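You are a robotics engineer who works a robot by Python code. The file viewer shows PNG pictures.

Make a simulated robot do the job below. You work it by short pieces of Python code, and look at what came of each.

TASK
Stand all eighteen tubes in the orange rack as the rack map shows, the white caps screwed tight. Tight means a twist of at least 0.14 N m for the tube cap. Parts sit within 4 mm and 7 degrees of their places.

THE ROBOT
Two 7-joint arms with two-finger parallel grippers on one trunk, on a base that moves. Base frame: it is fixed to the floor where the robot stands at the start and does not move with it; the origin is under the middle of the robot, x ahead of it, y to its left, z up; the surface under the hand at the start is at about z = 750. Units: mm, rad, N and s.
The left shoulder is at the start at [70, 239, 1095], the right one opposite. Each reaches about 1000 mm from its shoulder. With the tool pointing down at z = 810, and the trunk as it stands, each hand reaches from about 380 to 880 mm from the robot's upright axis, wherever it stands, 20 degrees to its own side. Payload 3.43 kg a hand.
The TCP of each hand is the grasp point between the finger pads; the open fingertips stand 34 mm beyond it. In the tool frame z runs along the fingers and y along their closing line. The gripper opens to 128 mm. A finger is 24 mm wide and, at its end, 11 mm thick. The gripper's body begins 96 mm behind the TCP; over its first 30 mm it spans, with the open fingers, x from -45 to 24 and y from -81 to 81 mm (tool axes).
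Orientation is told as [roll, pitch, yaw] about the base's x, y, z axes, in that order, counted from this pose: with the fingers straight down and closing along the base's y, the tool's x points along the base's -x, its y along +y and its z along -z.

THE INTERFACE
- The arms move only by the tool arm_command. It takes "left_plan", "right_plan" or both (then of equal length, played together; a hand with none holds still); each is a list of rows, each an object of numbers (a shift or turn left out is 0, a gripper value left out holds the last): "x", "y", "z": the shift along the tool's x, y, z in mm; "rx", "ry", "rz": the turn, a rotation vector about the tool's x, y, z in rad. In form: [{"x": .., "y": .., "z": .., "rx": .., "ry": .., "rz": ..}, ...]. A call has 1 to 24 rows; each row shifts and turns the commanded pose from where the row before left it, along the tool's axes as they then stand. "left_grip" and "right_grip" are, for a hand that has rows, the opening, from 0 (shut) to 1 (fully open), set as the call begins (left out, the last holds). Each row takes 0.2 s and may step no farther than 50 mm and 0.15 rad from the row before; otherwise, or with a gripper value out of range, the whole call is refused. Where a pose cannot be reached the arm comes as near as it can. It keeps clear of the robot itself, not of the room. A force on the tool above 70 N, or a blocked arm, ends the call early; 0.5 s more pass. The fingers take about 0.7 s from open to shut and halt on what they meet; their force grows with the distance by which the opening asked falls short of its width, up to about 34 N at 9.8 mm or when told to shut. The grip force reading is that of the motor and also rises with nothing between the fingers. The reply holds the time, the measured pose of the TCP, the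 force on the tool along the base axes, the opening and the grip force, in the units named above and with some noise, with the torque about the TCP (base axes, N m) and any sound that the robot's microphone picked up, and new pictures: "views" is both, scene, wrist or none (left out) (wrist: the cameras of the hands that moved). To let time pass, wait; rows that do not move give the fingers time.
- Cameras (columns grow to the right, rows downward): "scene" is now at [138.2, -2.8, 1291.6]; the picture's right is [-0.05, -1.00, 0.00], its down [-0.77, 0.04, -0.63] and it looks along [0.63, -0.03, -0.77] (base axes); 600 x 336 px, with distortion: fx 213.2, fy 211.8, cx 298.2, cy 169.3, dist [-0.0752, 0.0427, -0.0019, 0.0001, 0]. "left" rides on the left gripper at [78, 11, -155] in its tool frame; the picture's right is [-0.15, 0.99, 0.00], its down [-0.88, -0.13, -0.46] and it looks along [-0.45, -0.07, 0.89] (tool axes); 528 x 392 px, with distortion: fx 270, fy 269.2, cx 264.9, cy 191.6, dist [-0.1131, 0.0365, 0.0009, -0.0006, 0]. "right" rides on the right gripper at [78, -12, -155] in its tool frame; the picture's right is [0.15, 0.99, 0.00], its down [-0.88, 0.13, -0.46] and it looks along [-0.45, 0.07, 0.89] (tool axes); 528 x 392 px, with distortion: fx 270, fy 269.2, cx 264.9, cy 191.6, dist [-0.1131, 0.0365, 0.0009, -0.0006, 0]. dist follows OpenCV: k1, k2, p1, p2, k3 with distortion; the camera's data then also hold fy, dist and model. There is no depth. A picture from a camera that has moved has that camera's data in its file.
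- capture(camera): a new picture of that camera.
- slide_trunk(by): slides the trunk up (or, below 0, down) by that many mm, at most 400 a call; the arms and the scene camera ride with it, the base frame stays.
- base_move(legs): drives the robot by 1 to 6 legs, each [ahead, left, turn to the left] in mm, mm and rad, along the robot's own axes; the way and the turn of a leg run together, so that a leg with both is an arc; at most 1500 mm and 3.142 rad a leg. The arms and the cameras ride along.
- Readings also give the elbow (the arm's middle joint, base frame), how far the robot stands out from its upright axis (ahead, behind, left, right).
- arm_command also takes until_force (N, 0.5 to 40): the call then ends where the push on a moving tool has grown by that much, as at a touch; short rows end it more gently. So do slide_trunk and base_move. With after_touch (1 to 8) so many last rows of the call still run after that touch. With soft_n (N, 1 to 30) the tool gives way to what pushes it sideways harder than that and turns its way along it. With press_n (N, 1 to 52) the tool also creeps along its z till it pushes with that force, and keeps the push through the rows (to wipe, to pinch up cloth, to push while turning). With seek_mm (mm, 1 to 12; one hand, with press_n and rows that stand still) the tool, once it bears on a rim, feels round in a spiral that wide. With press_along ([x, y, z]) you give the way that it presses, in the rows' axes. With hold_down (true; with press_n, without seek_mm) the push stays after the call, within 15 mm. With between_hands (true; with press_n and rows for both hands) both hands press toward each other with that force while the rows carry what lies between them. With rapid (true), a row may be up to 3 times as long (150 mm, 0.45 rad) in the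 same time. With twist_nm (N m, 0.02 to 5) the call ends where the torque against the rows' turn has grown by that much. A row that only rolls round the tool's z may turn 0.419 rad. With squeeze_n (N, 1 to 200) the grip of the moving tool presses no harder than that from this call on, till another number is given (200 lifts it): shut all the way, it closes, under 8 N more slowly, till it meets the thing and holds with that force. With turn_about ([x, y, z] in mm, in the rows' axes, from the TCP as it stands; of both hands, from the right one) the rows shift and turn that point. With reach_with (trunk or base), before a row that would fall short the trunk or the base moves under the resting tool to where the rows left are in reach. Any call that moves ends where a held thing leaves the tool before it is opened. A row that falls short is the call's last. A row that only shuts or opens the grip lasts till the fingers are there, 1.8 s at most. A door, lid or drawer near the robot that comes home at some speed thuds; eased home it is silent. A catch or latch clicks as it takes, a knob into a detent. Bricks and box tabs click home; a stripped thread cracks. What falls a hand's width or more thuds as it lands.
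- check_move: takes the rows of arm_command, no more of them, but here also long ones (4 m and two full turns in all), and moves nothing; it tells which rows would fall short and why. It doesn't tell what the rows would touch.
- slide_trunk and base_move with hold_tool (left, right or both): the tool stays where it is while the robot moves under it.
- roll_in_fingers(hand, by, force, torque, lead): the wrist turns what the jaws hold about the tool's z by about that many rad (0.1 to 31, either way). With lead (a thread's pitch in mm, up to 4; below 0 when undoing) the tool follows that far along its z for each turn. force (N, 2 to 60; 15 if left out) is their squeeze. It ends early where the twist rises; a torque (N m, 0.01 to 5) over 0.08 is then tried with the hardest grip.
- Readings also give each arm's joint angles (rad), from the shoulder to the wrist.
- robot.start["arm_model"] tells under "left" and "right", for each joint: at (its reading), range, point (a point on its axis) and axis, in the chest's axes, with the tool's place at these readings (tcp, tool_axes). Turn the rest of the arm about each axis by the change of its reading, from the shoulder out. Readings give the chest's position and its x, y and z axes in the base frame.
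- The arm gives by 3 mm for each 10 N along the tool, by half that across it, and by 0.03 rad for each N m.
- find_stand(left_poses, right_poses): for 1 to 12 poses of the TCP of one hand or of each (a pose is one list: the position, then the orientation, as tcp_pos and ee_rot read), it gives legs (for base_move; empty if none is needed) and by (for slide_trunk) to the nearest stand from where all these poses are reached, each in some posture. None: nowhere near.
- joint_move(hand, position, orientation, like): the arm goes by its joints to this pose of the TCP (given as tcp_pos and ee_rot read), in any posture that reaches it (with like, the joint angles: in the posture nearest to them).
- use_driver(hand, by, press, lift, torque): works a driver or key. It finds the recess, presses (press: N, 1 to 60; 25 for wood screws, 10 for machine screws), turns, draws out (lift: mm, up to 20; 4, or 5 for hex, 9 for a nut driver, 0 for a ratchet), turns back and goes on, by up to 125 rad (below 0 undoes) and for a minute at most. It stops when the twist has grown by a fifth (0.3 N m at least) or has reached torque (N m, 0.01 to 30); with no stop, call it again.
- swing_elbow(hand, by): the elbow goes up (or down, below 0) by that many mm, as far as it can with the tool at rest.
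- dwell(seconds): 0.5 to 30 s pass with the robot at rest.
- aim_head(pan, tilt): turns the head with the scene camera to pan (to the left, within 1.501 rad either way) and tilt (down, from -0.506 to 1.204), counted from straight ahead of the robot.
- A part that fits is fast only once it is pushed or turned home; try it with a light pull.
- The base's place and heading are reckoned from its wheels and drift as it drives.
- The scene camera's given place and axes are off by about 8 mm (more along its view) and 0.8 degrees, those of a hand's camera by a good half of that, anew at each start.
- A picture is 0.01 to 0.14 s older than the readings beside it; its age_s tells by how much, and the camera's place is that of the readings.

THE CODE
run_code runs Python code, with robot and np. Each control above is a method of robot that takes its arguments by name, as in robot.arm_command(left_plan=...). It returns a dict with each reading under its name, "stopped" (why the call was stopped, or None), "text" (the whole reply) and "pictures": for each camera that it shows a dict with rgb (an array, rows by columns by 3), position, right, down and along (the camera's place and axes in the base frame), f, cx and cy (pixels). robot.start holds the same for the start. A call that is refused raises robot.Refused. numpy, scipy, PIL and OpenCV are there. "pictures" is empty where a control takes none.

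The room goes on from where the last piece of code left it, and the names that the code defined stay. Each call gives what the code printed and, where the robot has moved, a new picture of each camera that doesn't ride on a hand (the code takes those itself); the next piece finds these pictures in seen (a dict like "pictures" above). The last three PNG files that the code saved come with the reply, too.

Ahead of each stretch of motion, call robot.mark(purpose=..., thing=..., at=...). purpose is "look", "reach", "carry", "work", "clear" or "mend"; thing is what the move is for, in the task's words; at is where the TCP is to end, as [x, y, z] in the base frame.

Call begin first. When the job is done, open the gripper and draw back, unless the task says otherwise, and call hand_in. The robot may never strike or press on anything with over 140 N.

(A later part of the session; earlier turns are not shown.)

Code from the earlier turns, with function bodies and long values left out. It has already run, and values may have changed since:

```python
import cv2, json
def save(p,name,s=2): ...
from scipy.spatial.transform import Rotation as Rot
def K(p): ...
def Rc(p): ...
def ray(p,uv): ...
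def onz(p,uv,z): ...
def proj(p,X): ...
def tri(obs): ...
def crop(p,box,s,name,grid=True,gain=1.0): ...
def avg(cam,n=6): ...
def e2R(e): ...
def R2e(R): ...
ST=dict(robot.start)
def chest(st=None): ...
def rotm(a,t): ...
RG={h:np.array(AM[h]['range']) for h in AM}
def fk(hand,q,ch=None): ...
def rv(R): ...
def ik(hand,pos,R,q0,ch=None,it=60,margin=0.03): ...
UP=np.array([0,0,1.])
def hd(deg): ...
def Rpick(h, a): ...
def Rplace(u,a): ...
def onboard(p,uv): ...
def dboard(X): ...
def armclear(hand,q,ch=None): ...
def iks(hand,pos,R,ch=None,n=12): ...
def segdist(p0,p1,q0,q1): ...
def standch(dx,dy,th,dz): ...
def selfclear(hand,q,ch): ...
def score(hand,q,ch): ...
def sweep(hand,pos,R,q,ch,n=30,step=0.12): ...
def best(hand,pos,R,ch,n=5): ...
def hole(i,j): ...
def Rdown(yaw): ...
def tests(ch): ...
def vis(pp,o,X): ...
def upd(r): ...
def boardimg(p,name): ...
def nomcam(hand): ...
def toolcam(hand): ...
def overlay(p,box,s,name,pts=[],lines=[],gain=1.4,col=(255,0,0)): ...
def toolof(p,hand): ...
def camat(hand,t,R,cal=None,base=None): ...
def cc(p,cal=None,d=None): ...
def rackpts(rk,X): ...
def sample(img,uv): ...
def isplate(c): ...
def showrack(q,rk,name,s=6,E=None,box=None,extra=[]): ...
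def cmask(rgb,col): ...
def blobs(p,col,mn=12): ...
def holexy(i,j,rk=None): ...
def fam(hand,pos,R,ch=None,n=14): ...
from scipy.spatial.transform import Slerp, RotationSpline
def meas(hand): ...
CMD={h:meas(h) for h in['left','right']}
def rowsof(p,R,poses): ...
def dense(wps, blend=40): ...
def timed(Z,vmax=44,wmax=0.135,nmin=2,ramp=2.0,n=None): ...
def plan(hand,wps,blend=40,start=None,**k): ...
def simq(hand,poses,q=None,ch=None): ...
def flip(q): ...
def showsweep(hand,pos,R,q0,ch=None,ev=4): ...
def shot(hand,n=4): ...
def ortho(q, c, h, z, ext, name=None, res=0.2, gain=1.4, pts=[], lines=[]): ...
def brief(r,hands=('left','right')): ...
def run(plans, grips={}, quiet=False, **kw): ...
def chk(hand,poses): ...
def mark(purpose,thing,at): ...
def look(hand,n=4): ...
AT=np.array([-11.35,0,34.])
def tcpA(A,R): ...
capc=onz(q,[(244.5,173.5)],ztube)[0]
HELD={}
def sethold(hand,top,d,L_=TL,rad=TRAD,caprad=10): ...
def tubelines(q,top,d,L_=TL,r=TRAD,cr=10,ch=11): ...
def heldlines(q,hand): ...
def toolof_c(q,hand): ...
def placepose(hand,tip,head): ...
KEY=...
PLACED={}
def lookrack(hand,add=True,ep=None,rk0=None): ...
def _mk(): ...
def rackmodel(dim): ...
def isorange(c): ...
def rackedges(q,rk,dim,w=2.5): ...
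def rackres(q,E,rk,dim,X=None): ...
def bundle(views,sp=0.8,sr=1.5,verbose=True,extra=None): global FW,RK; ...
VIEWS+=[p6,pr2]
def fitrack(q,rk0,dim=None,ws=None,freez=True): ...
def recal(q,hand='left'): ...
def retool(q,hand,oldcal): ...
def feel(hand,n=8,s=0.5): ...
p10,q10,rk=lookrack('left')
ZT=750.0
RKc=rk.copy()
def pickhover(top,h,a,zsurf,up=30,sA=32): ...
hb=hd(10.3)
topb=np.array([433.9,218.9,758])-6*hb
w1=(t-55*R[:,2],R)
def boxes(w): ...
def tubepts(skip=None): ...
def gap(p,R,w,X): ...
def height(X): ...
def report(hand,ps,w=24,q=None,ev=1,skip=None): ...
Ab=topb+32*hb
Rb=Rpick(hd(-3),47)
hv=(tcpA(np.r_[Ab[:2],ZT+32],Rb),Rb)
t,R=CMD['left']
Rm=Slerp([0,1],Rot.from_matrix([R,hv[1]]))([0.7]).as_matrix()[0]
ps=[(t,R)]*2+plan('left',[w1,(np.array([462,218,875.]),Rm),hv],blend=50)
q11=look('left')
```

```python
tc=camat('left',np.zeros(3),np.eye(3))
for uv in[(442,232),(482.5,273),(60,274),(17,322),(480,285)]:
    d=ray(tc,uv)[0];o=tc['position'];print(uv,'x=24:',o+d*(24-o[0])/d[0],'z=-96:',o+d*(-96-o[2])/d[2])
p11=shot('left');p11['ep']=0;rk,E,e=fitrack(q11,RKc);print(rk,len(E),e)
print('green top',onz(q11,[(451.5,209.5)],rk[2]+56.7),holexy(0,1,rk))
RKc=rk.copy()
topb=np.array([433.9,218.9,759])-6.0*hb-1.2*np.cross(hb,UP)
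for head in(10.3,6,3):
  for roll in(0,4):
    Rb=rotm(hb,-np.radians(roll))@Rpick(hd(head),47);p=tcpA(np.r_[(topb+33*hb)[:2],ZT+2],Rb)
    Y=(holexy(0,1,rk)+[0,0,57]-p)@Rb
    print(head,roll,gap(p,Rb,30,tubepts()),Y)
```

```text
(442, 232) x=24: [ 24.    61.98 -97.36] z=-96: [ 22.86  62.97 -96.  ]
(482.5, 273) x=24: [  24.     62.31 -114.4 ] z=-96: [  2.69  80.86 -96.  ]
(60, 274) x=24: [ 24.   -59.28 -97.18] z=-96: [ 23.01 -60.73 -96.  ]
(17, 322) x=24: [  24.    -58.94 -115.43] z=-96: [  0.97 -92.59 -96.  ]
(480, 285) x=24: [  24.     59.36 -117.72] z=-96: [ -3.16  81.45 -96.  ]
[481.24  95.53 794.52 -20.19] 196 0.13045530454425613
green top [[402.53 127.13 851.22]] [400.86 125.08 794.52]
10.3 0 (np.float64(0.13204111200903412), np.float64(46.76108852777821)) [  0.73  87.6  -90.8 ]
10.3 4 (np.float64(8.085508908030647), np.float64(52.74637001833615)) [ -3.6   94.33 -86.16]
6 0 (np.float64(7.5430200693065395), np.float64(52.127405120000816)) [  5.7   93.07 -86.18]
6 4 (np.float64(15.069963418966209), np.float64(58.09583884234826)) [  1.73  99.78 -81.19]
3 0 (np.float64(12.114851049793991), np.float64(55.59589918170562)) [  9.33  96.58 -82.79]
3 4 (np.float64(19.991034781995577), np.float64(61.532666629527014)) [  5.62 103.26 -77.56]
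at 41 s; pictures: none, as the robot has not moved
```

```python
def boxes(w):
    hy=max(66,w/2+18)
    b=[((-45,-hy,-190),(24,hy,-96)),((24,-40,-190),(102,40,-135)),((-50,-50,-290),(50,50,-190))]
    for s in(-1,1):
        for th,z0,z1,hw in[(11,12,34,12),(16,-96,12,13)]:
            y=sorted([s*w/2,s*(w/2+th)]);b.append(((-hw,y[0],z0),(hw,y[1],z1)))
    return np.array(b,float)
def descend(hand,A,R,ztouch,thr=3.0,slow=4,over=4):
    # from the hover to a light touch of corner A on the surface
    t0,R0_=CMD[hand];A0=t0+R0_@AT;z0=A0[2];zs=list(np.linspace(z0,ztouch+slow,max(3,int(np.ceil((z0-ztouch-slow)/5)))+1)[1:])
    n=max(2,min(len(zs),int((z0-ztouch-18)/5)+1));ps=[];sl=Slerp([0,1],Rot.from_matrix([R0_,R]))
    for k,z in enumerate(zs):
        f=min(1,(k+1)/n);Rk=sl([f]).as_matrix()[0];ps.append((tcpA(np.r_[A0[:2]+(A[:2]-A0[:2])*f,z],Rk),Rk))
    ps+=[(tcpA(np.r_[A[:2],z],R),R) for z in np.arange(ztouch+slow-1.2,ztouch-over,-1.2)]
    r=run({hand:ps},until_force=thr);t,R_=meas(hand);print('A',t+R_@AT);return r
Rb=Rpick(hb,47);Ab=topb+32*hb
mark('reach','blue-capped tube beside the rack',tcpA(np.r_[Ab[:2],751],Rb))
r=descend('left',Ab,Rb,751.5,over=5)
q12=look('left');t,R=CMD['left'];print('A cam',t+R@AT)
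rk,E,e=fitrack(q12,RKc);print(rk,len(E),e)
ortho(q12,np.array([433.9,218.9]),hb,758,(-50,60,-20,130),'b.png',res=.16)
```

```text
t 43.9 stopped=stopped in row 13 (left hand): the force on the tool changed by as much as was asked; the commanded pose now lies on the row's line, as far along as the tool got
 left pos [445.2, 223.1, 782.6] rot [0.002, 0.753, -2.964] F [0.2, -0.6, 0.6] T [-0.03, -0.06, -0.06] w 29.4 g 0.0 q [ 0.69  0.79 -1.74  2.24 -0.16 -1.58 -1.31] el [ 272.  522. 1042.]  chest z 1294.0 left joints allow a turn about the tool's z of: [2.269, -5.236] stopped in row 13 (left hand): the force on the tool changed by as much as was asked; the commanded pose now lies on the row's line, as far along as the tool got
  err left [0. 0. 0.] [0. 0. 0.]
A [459.95 225.68 750.03]
A cam [458.66 226.23 749.56]
[480.62  96.8  793.82 -20.17] 171 0.12436332819988694
at 44 s; pictures: scene, b.png
```

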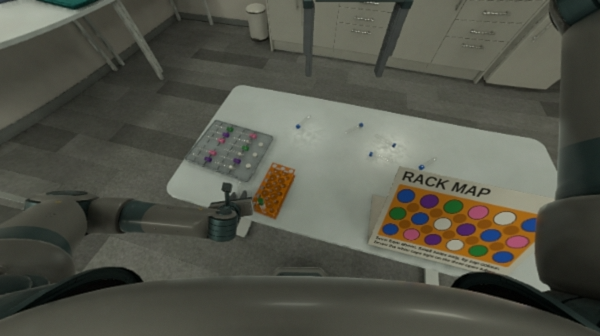

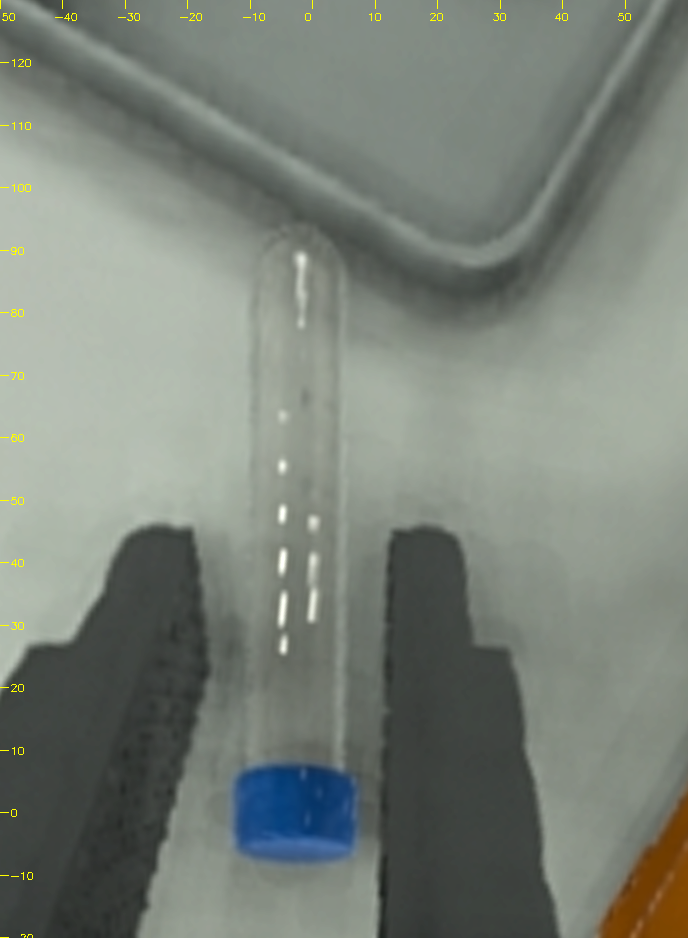

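```python
TRAD=7.8;TL=100
def capedge(q,top,d,col,cr=10):
    # shift along d of the cap's top edge as seen, relative to the model
    v=top-q['position'];m=v-d*(v@d);m/=np.linalg.norm(m)
    sg=1 if v@d>0 else -1
    s=np.arange(-9,9,.1);o=[]
    for lat in(-3,-1.5,0):
        n=np.cross(d,m);X=top+s[:,None]*d+sg*(cr-.7)*m+lat*n*np.sign(n@(top-q['position']) or 1)
        c=sample(q['rgb'],proj(q,X));hsv=cv2.cvtColor(np.clip(c,0,255).astype(np.uint8)[None],cv2.COLOR_RGB2HSV)[0]
        ch=c.max(1)-c.min(1);k=np.argmax(ch>0.5*(np.median(ch[-50:])+ch[:20].mean()));o.append(s[k])
    return np.median(o)
def grab(hand,top,h,col,tilt,sq=20,L_=TL):
    t,R=CMD[hand];Az=(t+R@AT)[2]
    r=run({hand:[(t,R)]*3},{hand:0},squeeze_n=sq,quiet=True);print('width',r[hand+'_gripper_width'],r[hand+'_grasp_force'],r[hand+'_contact_force'])
    q=look(hand);t,R=CMD[hand];A=t+R@AT
    hh=np.cross(UP,R[:,1]);hh*=np.sign(hh@h);hh/=np.linalg.norm(hh)
    d=hh*np.cos(tilt)-UP*np.sin(tilt)
    tp=A-hh*((A-top)@hh);tp[2]=A[2]+DEPTH[hand]+np.sin(tilt)*92
    if col: 
        ds=capedge(q,tp,d,col);tp=tp+ds*d;print('ds',ds)
    sethold(hand,tp,d,L_=L_,rad=TRAD);return q
DEPTH={'left':5.7,'right':5.7}
q13=grab('left',topb,hb,'blue',np.arcsin(2/85))
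overlay(q13,(215,85,305,240),7,'a.png',lines=heldlines(q13,'left'))
def carrypath(hand,ij,head,hover=8,lift=55,via=None,apex=40):
    t,R=CMD[hand];hp=placepose(hand,holexy(*ij,RKc)+[0,0,hover],head)
    sl=Slerp([0,1],Rot.from_matrix([R,hp[1]]))
    wps=[(t+[0,0,lift],R)]
    if via is not None:
        for f,p in via:wps.append((np.array(p,float),sl([f]).as_matrix()[0]))
    wps+=[(hp[0]+[0,0,apex]-15*hd(head),sl([0.95]).as_matrix()[0]),hp]
    return plan(hand,wps,blend=50)
ps=carrypath('left',(0,2),-155,via=[(0.45,(455,215,895))]);report('left',ps,w=16);print(chk('left',ps)['text'])
```

```text
width 14.5 17.3 [-1.2, 0.0, 0.3]
ds 2.6999999999999584
{'top': array([-28.62,   0.  ,   7.29]), 'd': array([0.72, 0.  , 0.7 ]), 'L': 100, 'r': 7.8, 'cr': 10, 'tip': array([43.  ,  0.  , 77.08]), 'a': np.float64(45.74336949388486)} sA 31.009345451779495 depth 7.073452326672921
 0 [446. 222. 793.] over: fing   9 body  82; tubes: body  14 fing  53 | tip  -6,  89  [ 0.7  0.8 -1.7  2.2 -0.1 -1.6 -1.3] board 357 self 86
 1 [446. 221. 825.] over: fing  41 body 115; tubes: body  32 fing  54 | tip  24,  82  [ 0.7  0.8 -1.7  2.3 -0.1 -1.6 -1.3] board 362 self 89
 2 [448. 220. 848.] over: fing  63 body 147; tubes: body  55 fing  62 | tip  37,  78  [ 0.8  0.8 -1.6  2.4  0.2 -1.6 -1.4] board 369 self 112
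 3 [450. 219. 859.] over: fing  72 body 131; tubes: body  74 fing  67 | tip  38,  75  [ 0.9  0.8 -1.6  2.4  0.4 -1.6 -1.4] board 372 self 139
 4 [451. 218. 870.] over: fing  83 body 153; tubes: body  95 fing  71 | tip  62,  72  [ 0.9  0.9 -1.5  2.4  0.6 -1.6 -1.4] board 376 self 168
 5 [453. 217. 881.] over: fing  94 body 173; tubes: body 116 fing  73 | tip  65,  72  [ 1.   0.9 -1.4  2.3  0.8 -1.6 -1.5] board 380 self 199
 6 [454. 215. 891.] over: fing 105 body 192; tubes: body 135 fing  74 | tip  68,  73  [ 1.   0.9 -1.4  2.2  1.  -1.5 -1.5] board 385 self 230
 7 [454. 210. 899.] over: fing 113 body 203; tubes: body 150 fing  68 | tip  70,  73  [ 1.   0.8 -1.4  2.2  1.2 -1.5 -1.5] board 386 self 255
 8 [453. 203. 904.] over: fing 117 body 215; tubes: body 162 fing  62 | tip  71,  70  [ 1.   0.8 -1.3  2.1  1.3 -1.5 -1.6] board 385 self 267
 9 [452. 196. 910.] over: fing  87 body 223; tubes: body 172 fing  57 | tip  73,  64  [ 1.   0.8 -1.3  2.   1.5 -1.6 -1.6] board 385 self 278
10 [451. 190. 915.] over: fing  95 body 223; tubes: body 180 fing  55 | tip  77,  57  [ 1.   0.8 -1.3  1.9  1.6 -1.6 -1.7] board 385 self 289
11 [450. 183. 920.] over: fing  91 body 212; tubes: body 186 fing  57 | tip  82,  47  [ 1.   0.8 -1.3  1.8  1.7 -1.6 -1.7] board 385 self 300
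12 [448. 176. 921.] over: fing  93 body 192; tubes: body 184 fing  54 | tip  40,  34  [ 1.   0.7 -1.3  1.7  1.8 -1.7 -1.7] board 385 self 307
13 [439. 170. 897.] over: fing  70 body 154; tubes: body 158 fing  29 | tip  17,  19  [ 1.   0.7 -1.3  1.7  1.9 -1.7 -1.8] board 382 self 304
14 [436. 168. 887.] over: fing  60 body 141; tubes: body 149 fing  19 | tip   7,  16  [ 1.   0.7 -1.3  1.6  1.9 -1.6 -1.8] board 381 self 302
every row is in reach
at 45 s; pictures: scene, a.png
```

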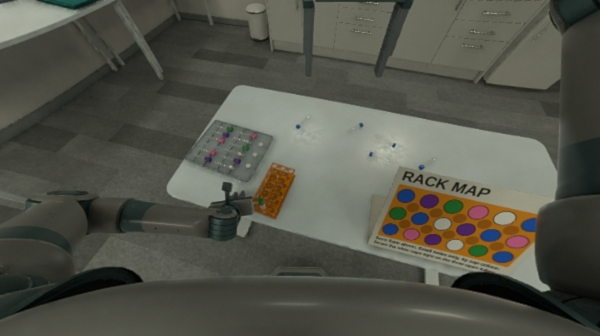

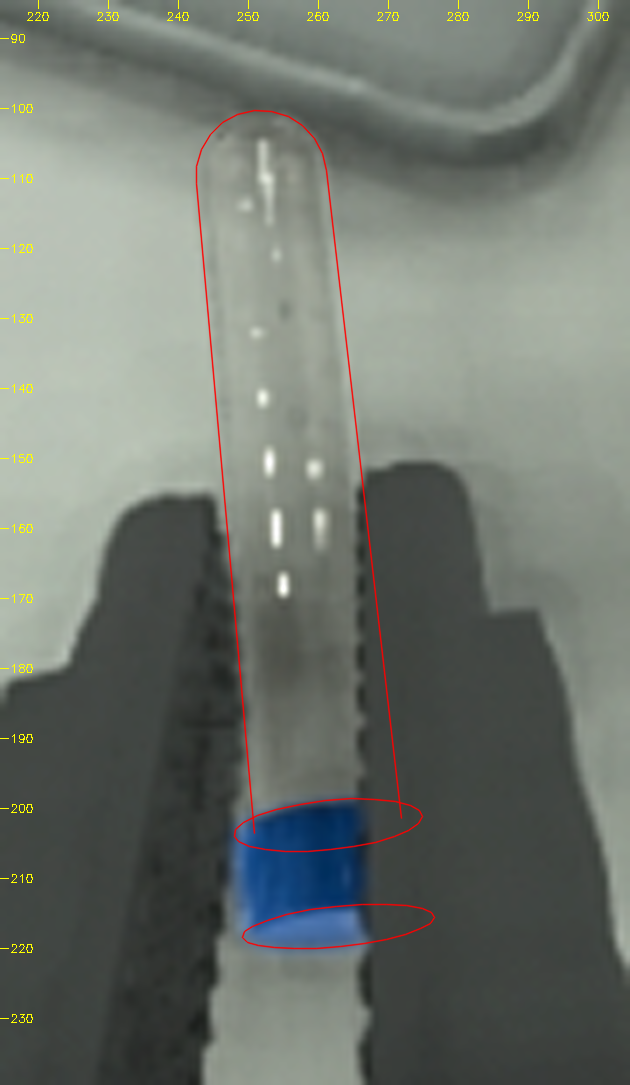

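```python
def carrypath(hand,ij,head,hover=9,lift=55,via=None,apex=40,back=0,blend=50):
    t,R=CMD[hand];hp=placepose(hand,holexy(*ij,RKc)+[0,0,hover],head)
    sl=Slerp([0,1],Rot.from_matrix([R,hp[1]]));h=R@HELD[hand]['d']
    wps=[(t+[0,0,lift]-back*h,R)]
    if via is not None:
        for f,p in via:wps.append((np.array(p,float),sl([f]).as_matrix()[0]))
    wps+=[(hp[0]+[0,0,apex]-15*hd(head),sl([0.95]).as_matrix()[0]),hp]
    return plan(hand,wps,blend=blend)
RV=[]
def aim(hand,ij,name='b.png'):
    global RKc
    p=shot(hand);CMD[hand]=toolof(p,hand);q=cc(p)
    rk,E,e=fitrack(q,RKc);p['E']=E;p['rk']=rk;RV.append(p)
    t,R=CMD[hand];H_=HELD[hand];d=R@H_['d'];tip=t+R@H_['tip'];hx=holexy(*ij,rk)
    cr=tip+d*(hx[2]-tip[2])/d[2]
    print('rack',rk,'d',rk-RKc,len(E),round(e,2),'| axis-hole',(cr-hx)[:2],'tip above',round(tip[2]-hx[2],1),'lean mrad',d[:2]*1000)
    if e<0.35:RKc=rk.copy()
    if name:
        c=proj(q,tip)[0].astype(int);showrack(q,rk,name,4,box=(max(0,c[0]-110),max(0,c[1]-90),min(528,c[0]+110),min(392,c[1]+140)),extra=heldlines(q,hand))
    return q,rk
ps=carrypath('left',(0,2),-155,via=[(0.45,(455,215,895))],back=8)
mark('carry','blue-capped tube',ps[-1][0]-[0,0,52])
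r=run({'left':ps})
q14,rk=aim('left',(0,2))
```

```text
t 48.8 stopped=None
 left pos [433.1, 167.5, 890.6] rot [0.0, -0.793, -2.707] F [-0.3, -0.9, 0.4] T [-0.02, 0.06, -0.02] w 14.5 g 17.7 q [ 0.95  0.69 -1.29  1.68  1.87 -1.66 -1.77] el [ 359.  488. 1099.]  chest z 1295.5 left joints allow a turn about the tool's z of: [1.222, -5.236]
  err left [-2.42 -0.38  2.49] [ 2.27 -4.87 -1.74]
rack [479.16  94.37 795.88 -20.48] d [-2.09 -1.16  1.36 -0.29] 224 0.13 | axis-hole [1.96 0.24] tip above 8.2 lean mrad [6.84 4.63]
at 49 s; pictures: scene, b.png
```

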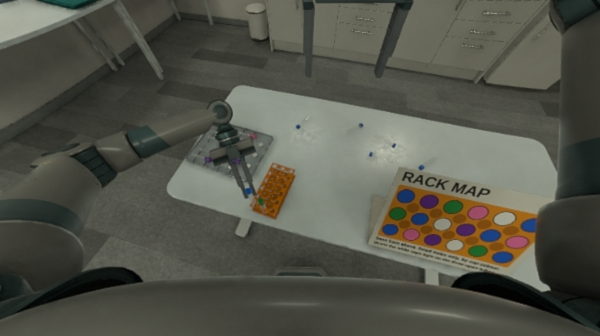

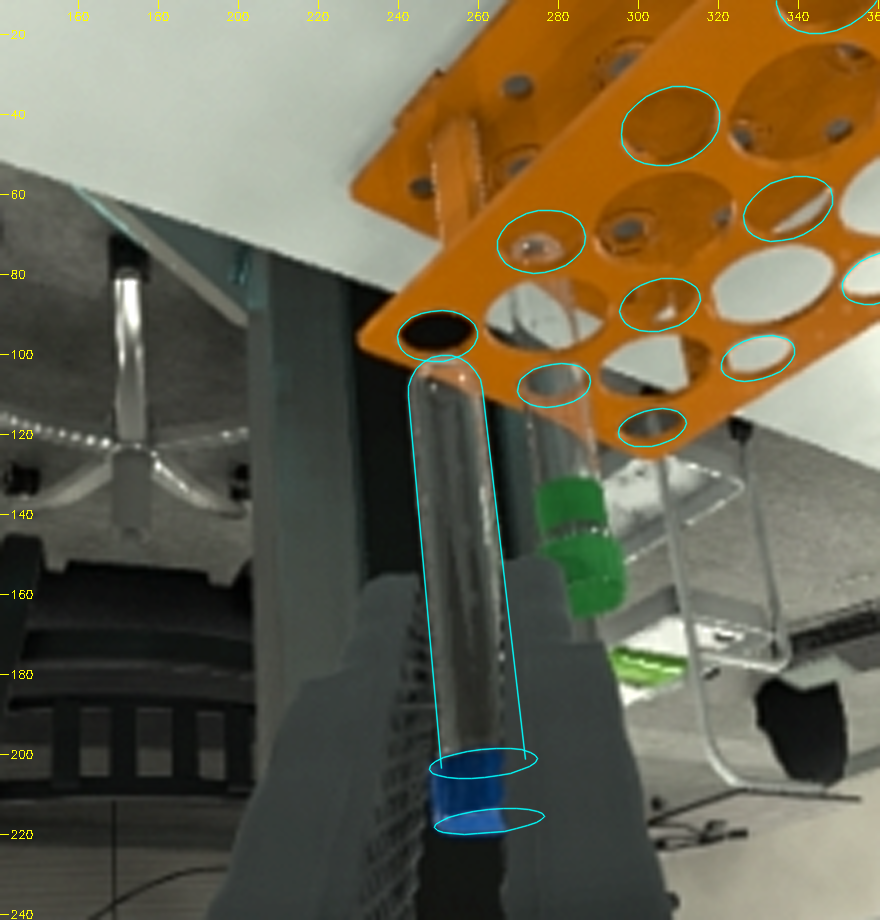

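```python
def insert(hand,ij,rk,bias=(0,0),thr=3.0,fix=True):
    t,R=CMD[hand];H_=HELD[hand];d=R@H_['d'];tip=t+R@H_['tip'];hx=holexy(*ij,rk)+[bias[0],bias[1],0]
    R2=R
    if fix and np.hypot(d[0],d[1])>0.014:
        ax=np.cross(d,-UP);R2=Rot.from_rotvec(ax*0.8).as_matrix()@R
    d2=R2@H_['d'];h0=tip[2]-hx[2]
    zs=list(np.linspace(h0,-1,max(3,int(np.ceil((h0+1)/3.5)))+1)[1:])+[-4,-7,-10.5,-15,-20,-25,-30,-35,-38.5]+list(np.arange(-40,-49,-1.3))
    ps=[]
    for z in zs:
        tp=hx+d2*(z/d2[2])*(0.6 if z<0 else 1);tp[2]=hx[2]+z;ps.append((tp-R2@H_['tip'],R2))
    r=run({hand:ps},until_force=thr,quiet=True)
    t,R=meas(hand);print('depth by reading',round(hx[2]-(t+R@H_['tip'])[2],1));return r
r=insert('left',(0,2),rk)
q15,rk=aim('left',(0,2))
```

```text
t 50.6 stopped=stopped in row 7 (left hand): the force on the tool changed by as much as was asked; the commanded pose now lies on the row's line, as far along as the tool got
 left pos [431.3, 167.0, 876.0] rot [-0.004, -0.792, -2.705] F [-0.1, 0.5, 1.3] T [0.02, 0.04, -0.02] w 14.5 g 17.1 q [ 0.93  0.69 -1.29  1.66  1.85 -1.65 -1.79] el [ 356.  487. 1094.]  chest z 1295.4 left joints allow a turn about the tool's z of: [1.222, -5.236] stopped in row 7 (left hand): the force on the tool changed by as much as was asked; the commanded pose now lies on the row's line, as far along as the tool got
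depth by reading 4.6
rack [478.15  94.01 795.78 -20.38] d [-1.01 -0.36 -0.1   0.09] 240 0.15 | axis-hole [-0.34  0.4 ] tip above -5.9 lean mrad [4.47 5.46]
at 51 s; pictures: scene, b.png
```

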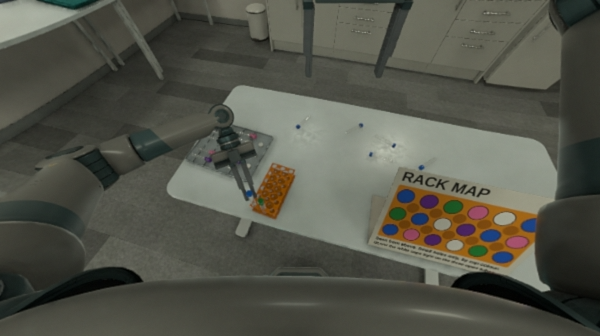

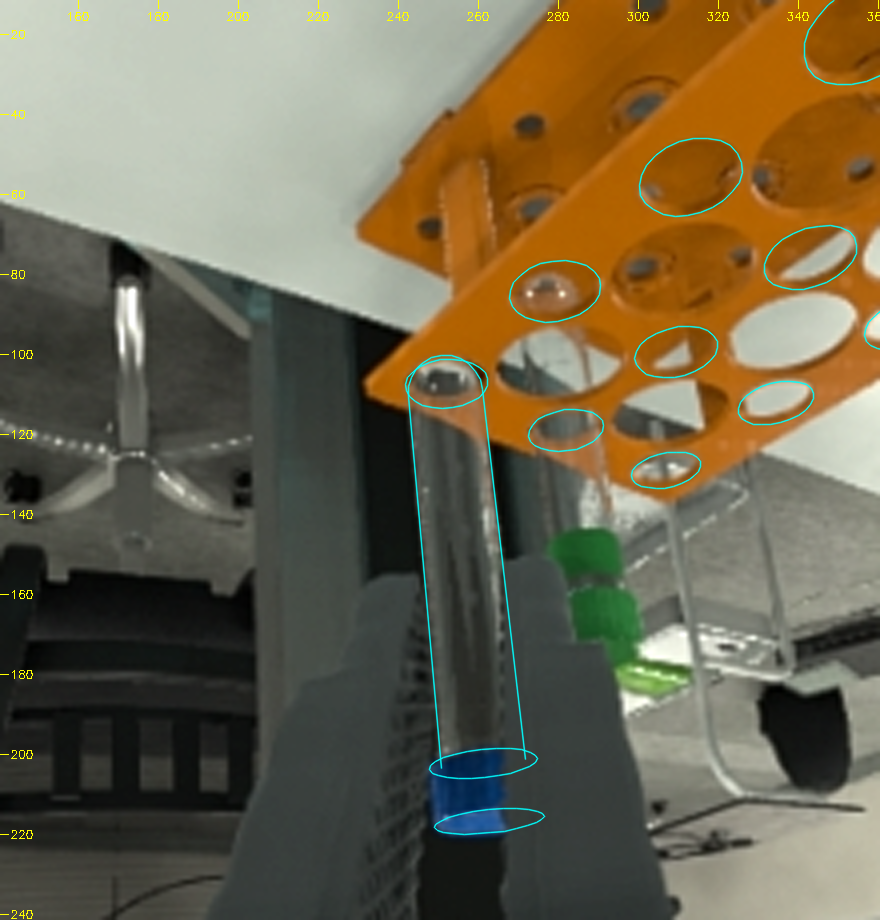

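```python
def rimside(hand,push=3.2,n=5):
    t,R=CMD[hand];H_=HELD[hand]
    r=run({hand:[(t-[0,0,push*k],R) for k in(.5,1,1)]},quiet=True)
    F,T,Pp=feel(hand,n)
    R=meas(hand)[1];rt=R@H_['tip'];rz=rt[2]+6
    o=np.array([(rz*F[0]-T[1]*1000)/F[2]-rt[0],(T[0]*1000+rz*F[1])/F[2]-rt[1]]);print('contact offset',o,np.linalg.norm(o),'heading',np.degrees(np.arctan2(o[1],o[0])));return F,o
mark('mend','blue-capped tube',CMD['left'][0]-[0,0,37])
F,o=rimside('left')
q16,rk=aim('left',(0,2),None)
```

```text
F [ 0.08  0.01 -0.13] [0.19 0.31 0.22] T*1000 [-8.  8.  4.] [11.66 19.39 12.  ] pos [432.3  166.7  873.08] [0.   0.   0.04]
contact offset [132.43  76.63] 153.00199838390552 heading 30.05459671064412
rack [478.7   94.58 795.45 -20.47] d [ 0.55  0.57 -0.34 -0.09] 231 0.13 | axis-hole [0.64 1.18] tip above -8.8 lean mrad [7.47 4.09]
at 54 s; pictures: scene
```

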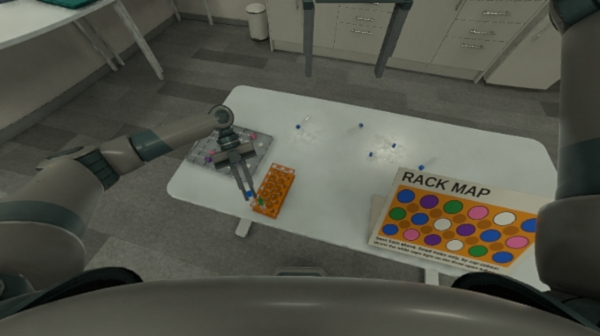

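```python
def seat(hand,ij,rk,thr=3.0,shift=(0,0)):
    t,R=CMD[hand];H_=HELD[hand];d=R@H_['d'];z0=(t+R@H_['tip'])[2]-rk[2]
    zs=(list(np.linspace(z0,-38.5,int(np.ceil((z0+38.5)/5))+1)[1:]) if z0>-38 else [])+list(np.arange(min(z0-1,-40),-49,-1.3))
    ps=[(t+np.r_[shift,0]+np.r_[0.5*d[:2]*(z0-z),z-z0],R) for z in zs]
    r=run({hand:ps},until_force=thr,quiet=True)
    t,R=meas(hand);print('depth by reading',round(rk[2]-(t+R@H_['tip'])[2],1));return r
mark('carry','blue-capped tube',CMD['left'][0]-[0,0,34])
r=seat('left',(0,2),rk)
q17,rk=aim('left',(0,2))
```

```text
t 56.7 stopped=stopped in row 12 (left hand): the force on the tool changed by as much as was asked; the commanded pose now lies on the row's line, as far along as the tool got
 left pos [432.0, 167.4, 838.5] rot [-0.002, -0.792, -2.707] F [-0.7, -0.4, 0.2] T [0.02, 0.01, 0.01] w 14.5 g 17.4 q [ 0.89  0.66 -1.3   1.59  1.8  -1.62 -1.85] el [ 356.  478. 1078.]  chest z 1295.4 left joints allow a turn about the tool's z of: [1.047, -5.411] stopped in row 12 (left hand): the force on the tool changed by as much as was asked; the commanded pose now lies on the row's line, as far along as the tool got
depth by reading 41.7
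rack [478.39  96.13 796.37 -20.45] d [-0.31  1.56  0.93  0.02] 205 0.19 | axis-hole [0.53 0.05] tip above -43.1 lean mrad [6.12 4.32]
at 57 s; pictures: scene, b.png
```

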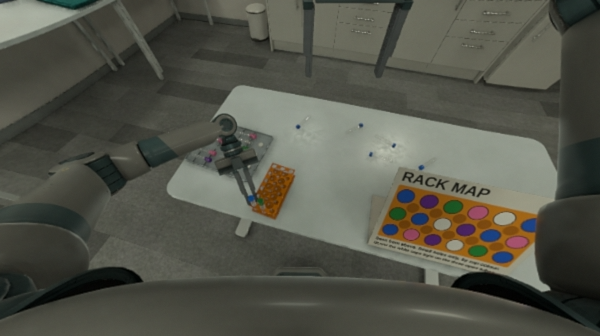

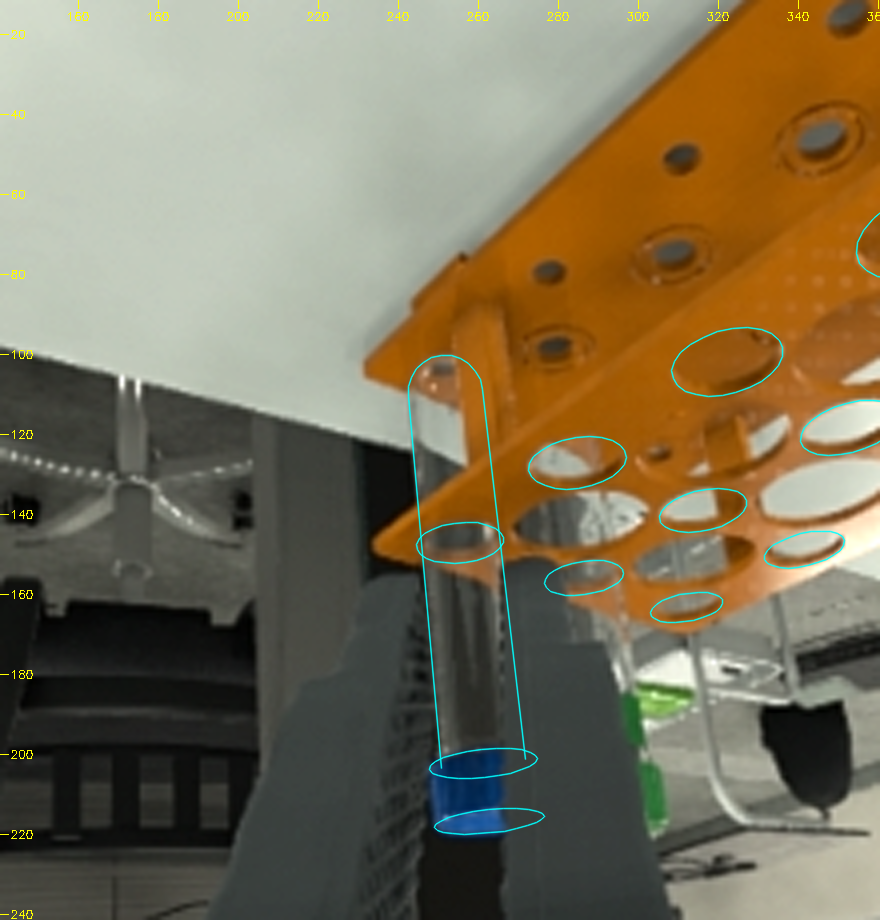

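```python
DEPTH={'left':4.8,'right':5.5}
qR=cc(VIEWS[3],None,VIEWS[3]['d']);qR0=cc(VIEWS[1],None,VIEWS[1]['d']);qL=cc(VIEWS[2],None,VIEWS[2]['d'])
BT={}
for n,q_,cap,tip in[('b2',qR0,(289.5,256.2),(258.5,277.8)),('b3',qR0,(154,243.3),(191,228.5)),('b4',qL,(17,197.2),(45.5,210)),('b5',qR,(174.7,140.3),(142,123)),('b6',qR,(95.5,105),(68,121.5))]:
    c,t_=onz(q_,[cap,tip],759);h=(t_-c)/np.linalg.norm(t_-c);BT[n]=(c-6*h,h);print(n,c,np.linalg.norm(t_-c).round(),np.degrees(np.arctan2(h[1],h[0])).round(1))
def fams(hand,pos,R,ch=None,ev=5):
    ch=ch or chest();fs=[]
    for q in iks(hand,pos,R,ch,24):
        if q[5]<0 and hand=='right':q=flip(q);q,ok=ik(hand,pos,R,np.clip(q,RG[hand][:,0],RG[hand][:,1]),ch)
        else: ok=True
        if not ok or any(min(np.abs(q-x).max() for x in f)<0.3 for f in fs):continue
        fs.append(sweep(hand,pos,R,q,ch,25,0.15))
    for f in fs:
        f.sort(key=lambda q:q[2]);print('  family')
        for q in f[::ev]:print('   ',round(score(hand,q,ch)),'board',round(armclear(hand,q,ch)[0]),q.round(2),fk(hand,q,ch)[2][3].round())
for n,a in[('b4',47),('b5',47),('b6',60)]:
    print(n,a);fams('right',*pickhover(*BT[n],a,ZT,2))
print('place');R=Rplace(hd(115),47);fams('right',holexy(0,0,RKc)+[0,0,25]-R@AT,R)
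```

```text
b2 [813.8    7.61 759.  ] 94.0 -37.9
b3 [ 825.95 -285.39  759.  ] 96.0 123.3
b4 [ 709.1  -413.72  759.  ] 92.0 51.7
b5 [ 658.22 -300.09  759.  ] 89.0 -112.1
b6 [ 593.98 -499.29  759.  ] 94.0 -57.4
b4 47
  family
    9 board 86 [ 1.4   0.72 -2.52  1.    0.46  0.57 -2.08] [ 396. -508. 1213.]
    50 board 64 [ 1.27  0.81 -2.14  1.   -0.08  0.54 -1.77] [ 366. -532. 1185.]
    33 board 33 [ 1.09  0.86 -1.72  1.   -0.59  0.59 -1.48] [ 338. -543. 1149.]
    -4 board -4 [ 0.86  0.85 -1.24  1.   -1.05  0.73 -1.27] [ 312. -540. 1104.]
    -43 board -43 [ 0.66  0.75 -0.71  1.   -1.47  0.94 -1.18] [ 291. -515. 1050.]
    -41 board -41 [ 0.54  0.56 -0.19  1.   -1.88  1.2  -1.21] [ 288. -462.  998.]
    -48 board -48 [ 0.56  0.33  0.3   1.   -2.3   1.45 -1.35] [ 310. -388.  971.]
    -59 board -59 [ 0.68  0.14  0.77  1.   -2.76  1.61 -1.59] [ 353. -320.  981.]
  family
    -32 board -32 [ 0.97 -0.01  1.46  1.    2.83  1.63 -2.  ] [ 426. -269. 1055.]
    39 board 39 [ 1.18  0.02  1.94  1.    2.39  1.49 -2.23] [ 462. -280. 1123.]
    29 board 91 [ 1.37  0.15  2.42  1.    1.96  1.25 -2.4 ] [ 478. -326. 1188.]
b5 47
  family
    6 board 98 [ 1.37  0.09 -2.54  0.8  -1.34  1.41  2.69] [ 486. -261. 1185.]
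    50 board 66 [ 1.26  0.2  -2.09  0.8  -1.76  1.61  2.69] [ 471. -296. 1149.]
    14 board 14 [ 1.09  0.24 -1.58  0.8  -2.23  1.81  2.6 ] [ 446. -311. 1099.]
    -36 board -36 [ 0.92  0.2  -1.08  0.8  -2.72  1.94  2.43] [ 420. -298. 1051.]
  family
    -29 board -29 [ 0.77  0.03 -0.42  0.8   2.83  1.95  2.12] [ 390. -241. 1007.]
    16 board 16 [ 0.74 -0.13  0.05  0.8   2.31  1.84  1.93] [ 380. -184. 1002.]
    20 board 70 [ 0.79 -0.3   0.55  0.8   1.83  1.64  1.82] [ 384. -129. 1023.]
b6 60
  family
    0 board 0 [ 1.09 -0.37  1.71  1.59  2.27  0.8  -0.43] [ 433. -114. 1101.]
    28 board 46 [ 1.38 -0.26  2.17  1.59  2.29  0.51 -0.83] [ 480. -154. 1197.]
    17 board 64 [ 1.55 -0.11  2.48  1.59  2.56  0.32 -1.36] [ 498. -213. 1259.]
  family
    -60 board -60 [0.32 0.11 0.34 1.59 2.83 1.5  0.59] [ 235. -300.  903.]
    -54 board -54 [ 0.49 -0.16  0.75  1.59  2.57  1.33  0.22] [ 294. -193.  931.]
    -40 board -40 [ 0.77 -0.34  1.23  1.59  2.37  1.07 -0.12] [ 368. -125. 1007.]
  family
    6 board 58 [ 1.57  0.79 -2.54  1.59 -2.28  0.87  2.33] [ 385. -532. 1269.]
    35 board 35 [ 1.29  0.95 -2.02  1.59 -2.38  1.09  2.09] [ 330. -571. 1205.]
    1 board 1 [ 0.92  0.98 -1.45  1.59 -2.51  1.26  1.86] [ 283. -579. 1138.]
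    -45 board -45 [ 0.56  0.9  -0.89  1.59 -2.67  1.41  1.62] [ 242. -558. 1063.]
place
  family
    6 board 78 [ 1.58  0.16 -2.54  1.84  0.6   0.2   0.51] [ 497. -289. 1271.]
    23 board 68 [ 1.53  0.22 -2.45  1.83  0.05  0.17  1.01] [ 493. -312. 1253.]
    40 board 56 [ 1.48  0.27 -2.36  1.83 -0.49  0.19  1.51] [ 486. -333. 1234.]
    35 board 35 [ 1.38  0.35 -2.21  1.84 -1.03  0.29  1.97] [ 472. -363. 1200.]
    -10 board -10 [ 1.13  0.47 -1.84  1.84 -1.44  0.6   2.22] [ 426. -404. 1118.]
    -40 board -40 [ 0.78  0.48 -1.36  1.84 -1.67  0.99  2.23] [ 354. -408. 1019.]
  family
    48 board 48 [ 1.45  0.3  -2.31  1.83 -0.74  0.22  1.73] [ 482. -344. 1223.]
    18 board 18 [ 1.29  0.41 -2.07  1.84 -1.25  0.41  2.13] [ 456. -383. 1169.]
    -37 board -37 [ 0.98  0.49 -1.63  1.84 -1.55  0.77  2.24] [ 396. -412. 1073.]
    -32 board -32 [ 0.63  0.43 -1.15  1.84 -1.76  1.17  2.2 ] [ 317. -392.  978.]
    -1 board -1 [ 0.34  0.22 -0.7   1.84 -1.98  1.58  2.07] [ 235. -314.  905.]
    -9 board 62 [ 0.17 -0.09 -0.32  1.84 -2.28  1.95  1.84] [ 172. -192.  881.]
at 57 s; pictures: none, as the robot has not moved
```

```python
hT=hd(70.1);rgt=np.cross(hT,UP)
T0=np.r_[(capc-5*hT-1.5*rgt)[:2],760.]
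TT={n:T0+36*(k-2)*rgt for k,n in enumerate(['pu2','pk2','g2','pk3','pu3','g3'])}
TT.update({n:T0+36*(k-2)*rgt-120.5*hT for k,n in enumerate(['w1','pu1','w2','g1','w3','pk1'])})
COL={'pu':'purple','pk':'pink','g':'green','w':'white','b':'blue'}
def colof(n): return COL[n.rstrip('0123456789')]
def leavepath(hand,hv,via=None,back=55,blend=50,rise=25):
    t,R=CMD[hand];w1=(t-back*R[:,2],R);sl=Slerp([0,1],Rot.from_matrix([R,hv[1]]))
    if via is None:
        m=w1[0]*.3+hv[0]*.7;m[2]=max(w1[0][2],hv[0][2]+rise+15);via=[(0.75,m)]
    return plan(hand,[w1]+[(np.array(p,float),sl([f]).as_matrix()[0]) for f,p in via]+[hv],blend=blend)
def release(hand,ij,col,w=25):
    t,R=CMD[hand];mark('clear',col+'-capped tube',t-55*R[:,2])
    run({hand:[(t,R)]*2},{hand:w},quiet=True);HELD[hand]=None;PLACED[ij]=col
HELD['left']=None;PLACED[(0,2)]='blue'
hv=pickhover(TT['pk2'],hT,47,752,32)
ps=leavepath('left',hv);report('left',ps,w=25);print(chk('left',ps)['text'])
hvR=pickhover(*BT['b4'],47,ZT,45)
CMD['right']=meas('right')
psR=plan('right',[(np.array([680,-400,960.]),Slerp([0,1],Rot.from_matrix([CMD['right'][1],hvR[1]]))([.8]).as_matrix()[0]),hvR],blend=80);report('right',psR,w=30);print(chk('right',psR)['text'])
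```

```text
0 [440. 172. 846.] over: fing  16 body 100; tubes: body 106 fing   4  [ 0.9  0.7 -1.3  1.6  1.8 -1.6 -1.9] board 385 self 306
 1 [461. 182. 867.] over: fing  38 body 123; tubes: body 138 fing  17  [ 0.9  0.7 -1.3  1.5  1.8 -1.7 -1.9] board 400 self 327
 2 [483. 199. 877.] over: fing  91 body 149; tubes: body 159 fing  43  [ 1.   0.7 -1.3  1.6  1.8 -1.7 -1.8] board 415 self 338
 3 [496. 213. 877.] over: fing  90 body 166; tubes: body 165 fing  64  [ 1.   0.7 -1.3  1.6  1.7 -1.7 -1.7] board 426 self 342
 4 [510. 226. 877.] over: fing  88 body 171; tubes: body 170 fing  86  [ 1.   0.7 -1.3  1.6  1.6 -1.6 -1.7] board 436 self 344
 5 [524. 240. 877.] over: fing  66 body 176; tubes: body 175 fing 108  [ 1.1  0.7 -1.3  1.7  1.5 -1.6 -1.6] board 447 self 346
 6 [538. 254. 877.] over: fing  66 body 180; tubes: body 178 fing 130  [ 1.1  0.8 -1.4  1.7  1.4 -1.6 -1.5] board 458 self 346
 7 [551. 268. 877.] over: fing  67 body 184; tubes: body 181 fing 152  [ 1.1  0.8 -1.4  1.7  1.3 -1.6 -1.4] board 468 self 345
 8 [565. 282. 877.] over: fing  67 body 184; tubes: body 183 fing 173  [ 1.1  0.8 -1.4  1.7  1.2 -1.6 -1.3] board 475 self 343
 9 [579. 295. 877.] over: fing  66 body 178; tubes: body 184 fing 191  [ 1.1  0.7 -1.4  1.7  1.1 -1.7 -1.2] board 477 self 340
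10 [593. 309. 877.] over: fing  66 body 172; tubes: body 184 fing 199  [ 1.1  0.7 -1.5  1.7  1.  -1.7 -1.1] board 470 self 338
11 [608. 324. 870.] over: fing  60 body 159; tubes: body 182 fing 199  [ 1.1  0.7 -1.5  1.7  0.9 -1.7 -1.1] board 463 self 337
12 [625. 342. 854.] over: fing  44 body 135; tubes: body 181 fing 199  [ 1.1  0.7 -1.5  1.7  0.8 -1.7 -1. ] board 459 self 337
13 [643. 359. 835.] over: fing  27 body 109; tubes: body 175 fing 199  [ 1.1  0.7 -1.6  1.6  0.7 -1.7 -1. ] board 458 self 334
14 [656. 373. 821.] over: fing  15 body  90; tubes: body 167 fing 199  [ 1.1  0.6 -1.6  1.5  0.6 -1.7 -0.9] board 459 self 331
15 [661. 377. 817.] over: fing  11 body  84; tubes: body 166 fing 199  [ 1.1  0.6 -1.6  1.5  0.6 -1.7 -0.9] board 460 self 330
every row is in reach
 0 [ 519.  -92. 1260.] over: fing 475 body 604; tubes: body 199 fing 199  [ 1.7  0.5 -1.2  1.9 -1.3  1.9 -1.6] board 269 self 228
 1 [ 527. -108. 1244.] over: fing 458 body 585; tubes: body 199 fing 199  [ 1.7  0.5 -1.2  1.9 -1.3  1.9 -1.6] board 259 self 240
 2 [ 539. -130. 1223.] over: fing 436 body 558; tubes: body 199 fing 199  [ 1.7  0.6 -1.2  1.9 -1.3  1.8 -1.6] board 246 self 255
 3 [ 550. -152. 1202.] over: fing 414 body 532; tubes: body 199 fing 199  [ 1.6  0.7 -1.2  1.9 -1.3  1.8 -1.5] board 230 self 271
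 4 [ 561. -174. 1180.] over: fing 392 body 506; tubes: body 199 fing 199  [ 1.6  0.7 -1.2  1.9 -1.4  1.7 -1.5] board 215 self 287
 5 [ 573. -195. 1159.] over: fing 370 body 479; tubes: body 199 fing 199  [ 1.5  0.8 -1.2  1.8 -1.4  1.7 -1.5] board 201 self 305
 6 [ 584. -217. 1138.] over: fing 348 body 453; tubes: body 199 fing 199  [ 1.5  0.8 -1.2  1.8 -1.4  1.6 -1.4] board 186 self 324
 7 [ 596. -239. 1117.] over: fing 327 body 427; tubes: body 199 fing 199  [ 1.4  0.9 -1.2  1.8 -1.4  1.5 -1.4] board 172 self 344
 8 [ 607. -261. 1096.] over: fing 305 body 401; tubes: body 199 fing 199  [ 1.4  0.9 -1.2  1.7 -1.4  1.5 -1.4] board 160 self 364
 9 [ 618. -282. 1074.] over: fing 284 body 376; tubes: body 199 fing 199  [ 1.3  1.  -1.2  1.7 -1.4  1.4 -1.4] board 150 self 386
10 [ 630. -304. 1053.] over: fing 263 body 351; tubes: body 199 fing 199  [ 1.3  1.  -1.2  1.7 -1.4  1.4 -1.3] board 142 self 403
11 [ 641. -326. 1032.] over: fing 242 body 327; tubes: body 199 fing 199  [ 1.2  1.  -1.2  1.6 -1.4  1.3 -1.3] board 134 self 409
12 [ 653. -348. 1011.] over: fing 222 body 303; tubes: body 199 fing 199  [ 1.2  1.  -1.2  1.5 -1.3  1.2 -1.3] board 127 self 411
13 [ 664. -369.  990.] over: fing 201 body 279; tubes: body 199 fing 199  [ 1.1  1.  -1.2  1.5 -1.3  1.2 -1.3] board 119 self 410
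14 [ 675. -388.  966.] over: fing 178 body 254; tubes: body 199 fing 199  [ 1.1  1.  -1.2  1.4 -1.3  1.1 -1.3] board 105 self 409
15 [ 686. -399.  936.] over: fing 150 body 224; tubes: body 199 fing 199  [ 1.   1.  -1.2  1.3 -1.3  1.  -1.2] board 85 self 405
16 [ 696. -402.  901.] over: fing 115 body 188; tubes: body 199 fing 199  [ 1.   1.  -1.2  1.3 -1.2  0.9 -1.2] board 62 self 398
17 [ 706. -404.  864.] over: fing  80 body 152; tubes: body 199 fing 199  [ 0.9  0.9 -1.2  1.2 -1.2  0.8 -1.2] board 37 self 389
18 [ 713. -405.  837.] over: fing  53 body 125; tubes: body 199 fing 199  [ 0.9  0.9 -1.2  1.1 -1.2  0.8 -1.1] board 18 self 380
19 [ 716. -405.  828.] over: fing  44 body 117; tubes: body 199 fing 199  [ 0.9  0.9 -1.2  1.1 -1.2  0.8 -1.1] board 12 self 377
every row is in reach
at 57 s; pictures: scene
```

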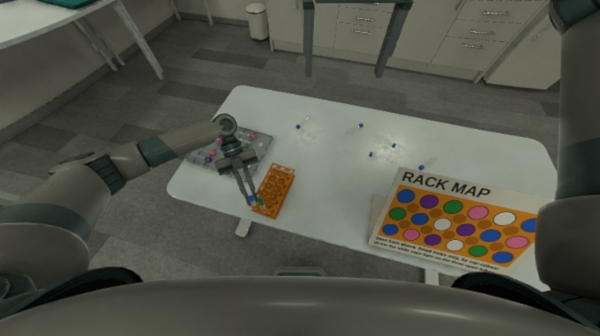

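```python
release('left',(0,2),'blue')
mark('reach','pink-capped tube',hv[0]);r=run({'left':ps})
qr=np.array(ST['right_joint angles']);p_,R_=fk('right',qr)[:2]
sw=sweep('right',p_,R_,qr,chest(),25,0.1);sw.sort(key=lambda q:fk('right',q)[2][3][2])
pk=pickhover(*BT['b4'],47,ZT,2);Rp=Rplace(hd(115),47);pl=(holexy(0,0,RKc)+[0,0,25]-Rp@AT,Rp)
sl=Slerp([0,1],Rot.from_matrix([pk[1],Rp]))
seq=psR+[pk]+plan('right',[(pk[0]+[0,0,70],pk[1]),(np.array([640,-130,930.]),sl([.5]).as_matrix()[0]),(pl[0]+[0,0,90],Rp),pl],start=pk)
for q in sw[::2]:
    qs=simq('right',seq,q);cl=[armclear('right',x,chest())[0] for x,ok in qs]
    print(round(fk('right',q)[2][3][2]-fk('right',qr)[2][3][2]),q.round(2),all(o for x,o in qs),'min',round(min(cl)),np.argmin(cl),len(cl),'pick',qs[len(psR)][0].round(2),round(cl[len(psR)]),'place',qs[-1][0].round(2),round(cl[-1]))
```

```text
t 61.3 stopped=None
 left pos [659.4, 374.1, 818.3] rot [-0.014, 0.748, -1.926] F [-0.1, 0.1, -1.2] T [-0.01, -0.05, -0.02] w 24.8 g 0.2 q [ 1.07  0.61 -1.6   1.48  0.57 -1.69 -0.9 ] el [ 393.  461. 1123.]  chest z 1295.3 left joints allow a turn about the tool's z of: [2.443, -5.061]
  err left [-1.11 -3.03  1.69] [ 1.19 10.48  1.65]
-16 [ 1.72  0.44 -1.17  1.88 -1.29  1.96 -1.61] True min -41 43 44 pick [ 0.77  0.82 -1.03  0.99 -1.22  0.81 -1.22] -21 place [ 0.83  0.49 -1.44  1.84 -1.64  0.93  2.23] -41
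16 [ 1.81  0.47 -1.3   1.88 -1.24  1.86 -1.65] True min -21 43 44 pick [ 0.86  0.84 -1.22  0.99 -1.06  0.73 -1.27] -6 place [ 1.07  0.48 -1.76  1.84 -1.48  0.67  2.23] -21
47 [ 1.9   0.48 -1.42  1.88 -1.19  1.76 -1.69] True min 8 20 44 pick [ 0.94  0.86 -1.4   0.99 -0.91  0.68 -1.32] 8 place [ 1.33  0.39 -2.12  1.84 -1.18  0.37  2.08] 24
78 [ 2.    0.49 -1.55  1.88 -1.14  1.66 -1.73] True min 19 20 44 pick [ 1.01  0.86 -1.55  0.99 -0.77  0.64 -1.39] 19 place [ 1.47  0.28 -2.35  1.84 -0.59  0.2   1.59] 53
108 [ 2.1   0.49 -1.68  1.88 -1.09  1.56 -1.77] True min 29 20 44 pick [ 1.07  0.86 -1.68  0.99 -0.63  0.6  -1.45] 29 place [ 1.52  0.24 -2.42  1.84 -0.13  0.17  1.17] 64
138 [ 2.19  0.47 -1.81  1.88 -1.03  1.47 -1.83] True min 38 20 44 pick [ 1.12  0.85 -1.8   0.99 -0.5   0.58 -1.52] 38 place [ 1.52  0.24 -2.43  1.84 -0.12  0.17  1.17] 64
166 [ 2.28  0.45 -1.93  1.88 -0.97  1.38 -1.88] True min 46 20 44 pick [ 1.17  0.84 -1.91  0.99 -0.38  0.56 -1.59] 46 place [ 1.52  0.24 -2.43  1.84 -0.12  0.17  1.17] 64
193 [ 2.37  0.41 -2.06  1.88 -0.9   1.3  -1.95] True min 54 20 44 pick [ 1.21  0.83 -2.01  0.99 -0.26  0.55 -1.66] 54 place [ 1.52  0.24 -2.43  1.84 -0.12  0.17  1.17] 64
217 [ 2.45  0.37 -2.17  1.88 -0.82  1.21 -2.02] True min 60 20 44 pick [ 1.25  0.82 -2.1   0.99 -0.13  0.54 -1.74] 60 place [ 1.52  0.24 -2.43  1.84 -0.12  0.17  1.17] 64
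239 [ 2.52  0.31 -2.28  1.88 -0.73  1.14 -2.11] True min 63 20 44 pick [ 1.27  0.81 -2.14  0.99 -0.08  0.54 -1.76] 63 place [ 1.52  0.24 -2.43  1.84 -0.12  0.17  1.17] 64
258 [ 2.58  0.26 -2.38  1.88 -0.63  1.07 -2.2 ] True min 63 20 44 pick [ 1.27  0.81 -2.14  0.99 -0.08  0.54 -1.76] 63 place [ 1.52  0.24 -2.43  1.84 -0.12  0.17  1.17] 64
274 [ 2.64  0.19 -2.47  1.88 -0.53  1.02 -2.3 ] True min 63 20 44 pick [ 1.27  0.81 -2.14  0.99 -0.08  0.54 -1.76] 63 place [ 1.52  0.24 -2.43  1.84 -0.12  0.17  1.17] 64
283 [ 2.67  0.15 -2.54  1.88 -0.45  0.98 -2.37] True min 63 20 44 pick [ 1.27  0.81 -2.14  0.99 -0.08  0.54 -1.76] 63 place [ 1.52  0.24 -2.43  1.84 -0.12  0.17  1.17] 64
at 61 s; pictures: scene
```

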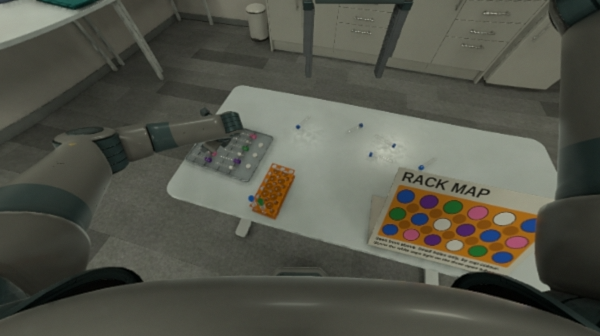

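```python
mark('reach','blue-capped tube behind the map',hvR[0])
r=upd(robot.swing_elbow(hand='right',by=190));brief(r,['right'])
CMD['right']=meas('right')
hvR=pickhover(*BT['b4'],47,ZT,35)
psR=plan('right',[(np.array([680,-400,960.]),Slerp([0,1],Rot.from_matrix([CMD['right'][1],hvR[1]]))([.8]).as_matrix()[0]),hvR],blend=80);report('right',psR,w=30,ev=3)
```

```text
t 63.3 stopped=None
 right pos [516.1, -86.7, 1265.1] rot [-0.003, 0.002, 0.0] F [-0.5, -0.3, -0.2] T [-0.04, 0.02, -0.04] w 128.2 g 0.1 q [ 2.35  0.42 -2.03  1.88 -0.91  1.32 -1.94] el [ 365. -386. 1570.]  chest z 1293.8
 0 [ 519.  -92. 1260.] over: fing 475 body 604; tubes: body 199 fing 199  [ 2.3  0.4 -2.   1.9 -0.9  1.3 -1.9] board 345 self 228
 3 [ 550. -152. 1202.] over: fing 414 body 532; tubes: body 199 fing 199  [ 2.3  0.6 -2.2  1.9 -0.9  1.2 -1.8] board 275 self 271
 6 [ 584. -217. 1138.] over: fing 348 body 453; tubes: body 199 fing 199  [ 2.2  0.7 -2.3  1.8 -1.   1.  -1.7] board 216 self 324
 9 [ 619. -283. 1074.] over: fing 284 body 376; tubes: body 199 fing 199  [ 2.   0.9 -2.3  1.7 -0.9  0.9 -1.6] board 173 self 385
12 [ 653. -348. 1011.] over: fing 222 body 303; tubes: body 199 fing 199  [ 1.9  1.  -2.3  1.5 -0.8  0.8 -1.6] board 161 self 407
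15 [ 686. -399.  935.] over: fing 148 body 222; tubes: body 199 fing 199  [ 1.6  1.  -2.2  1.3 -0.6  0.7 -1.6] board 160 self 411
18 [ 713. -405.  828.] over: fing  44 body 116; tubes: body 199 fing 199  [ 1.3  0.9 -2.1  1.1 -0.3  0.5 -1.6] board 82 self 395
19 [ 716. -405.  818.] over: fing  34 body 107; tubes: body 199 fing 199  [ 1.3  0.9 -2.   1.1 -0.3  0.5 -1.6] board 75 self 392
at 63 s; pictures: scene
```

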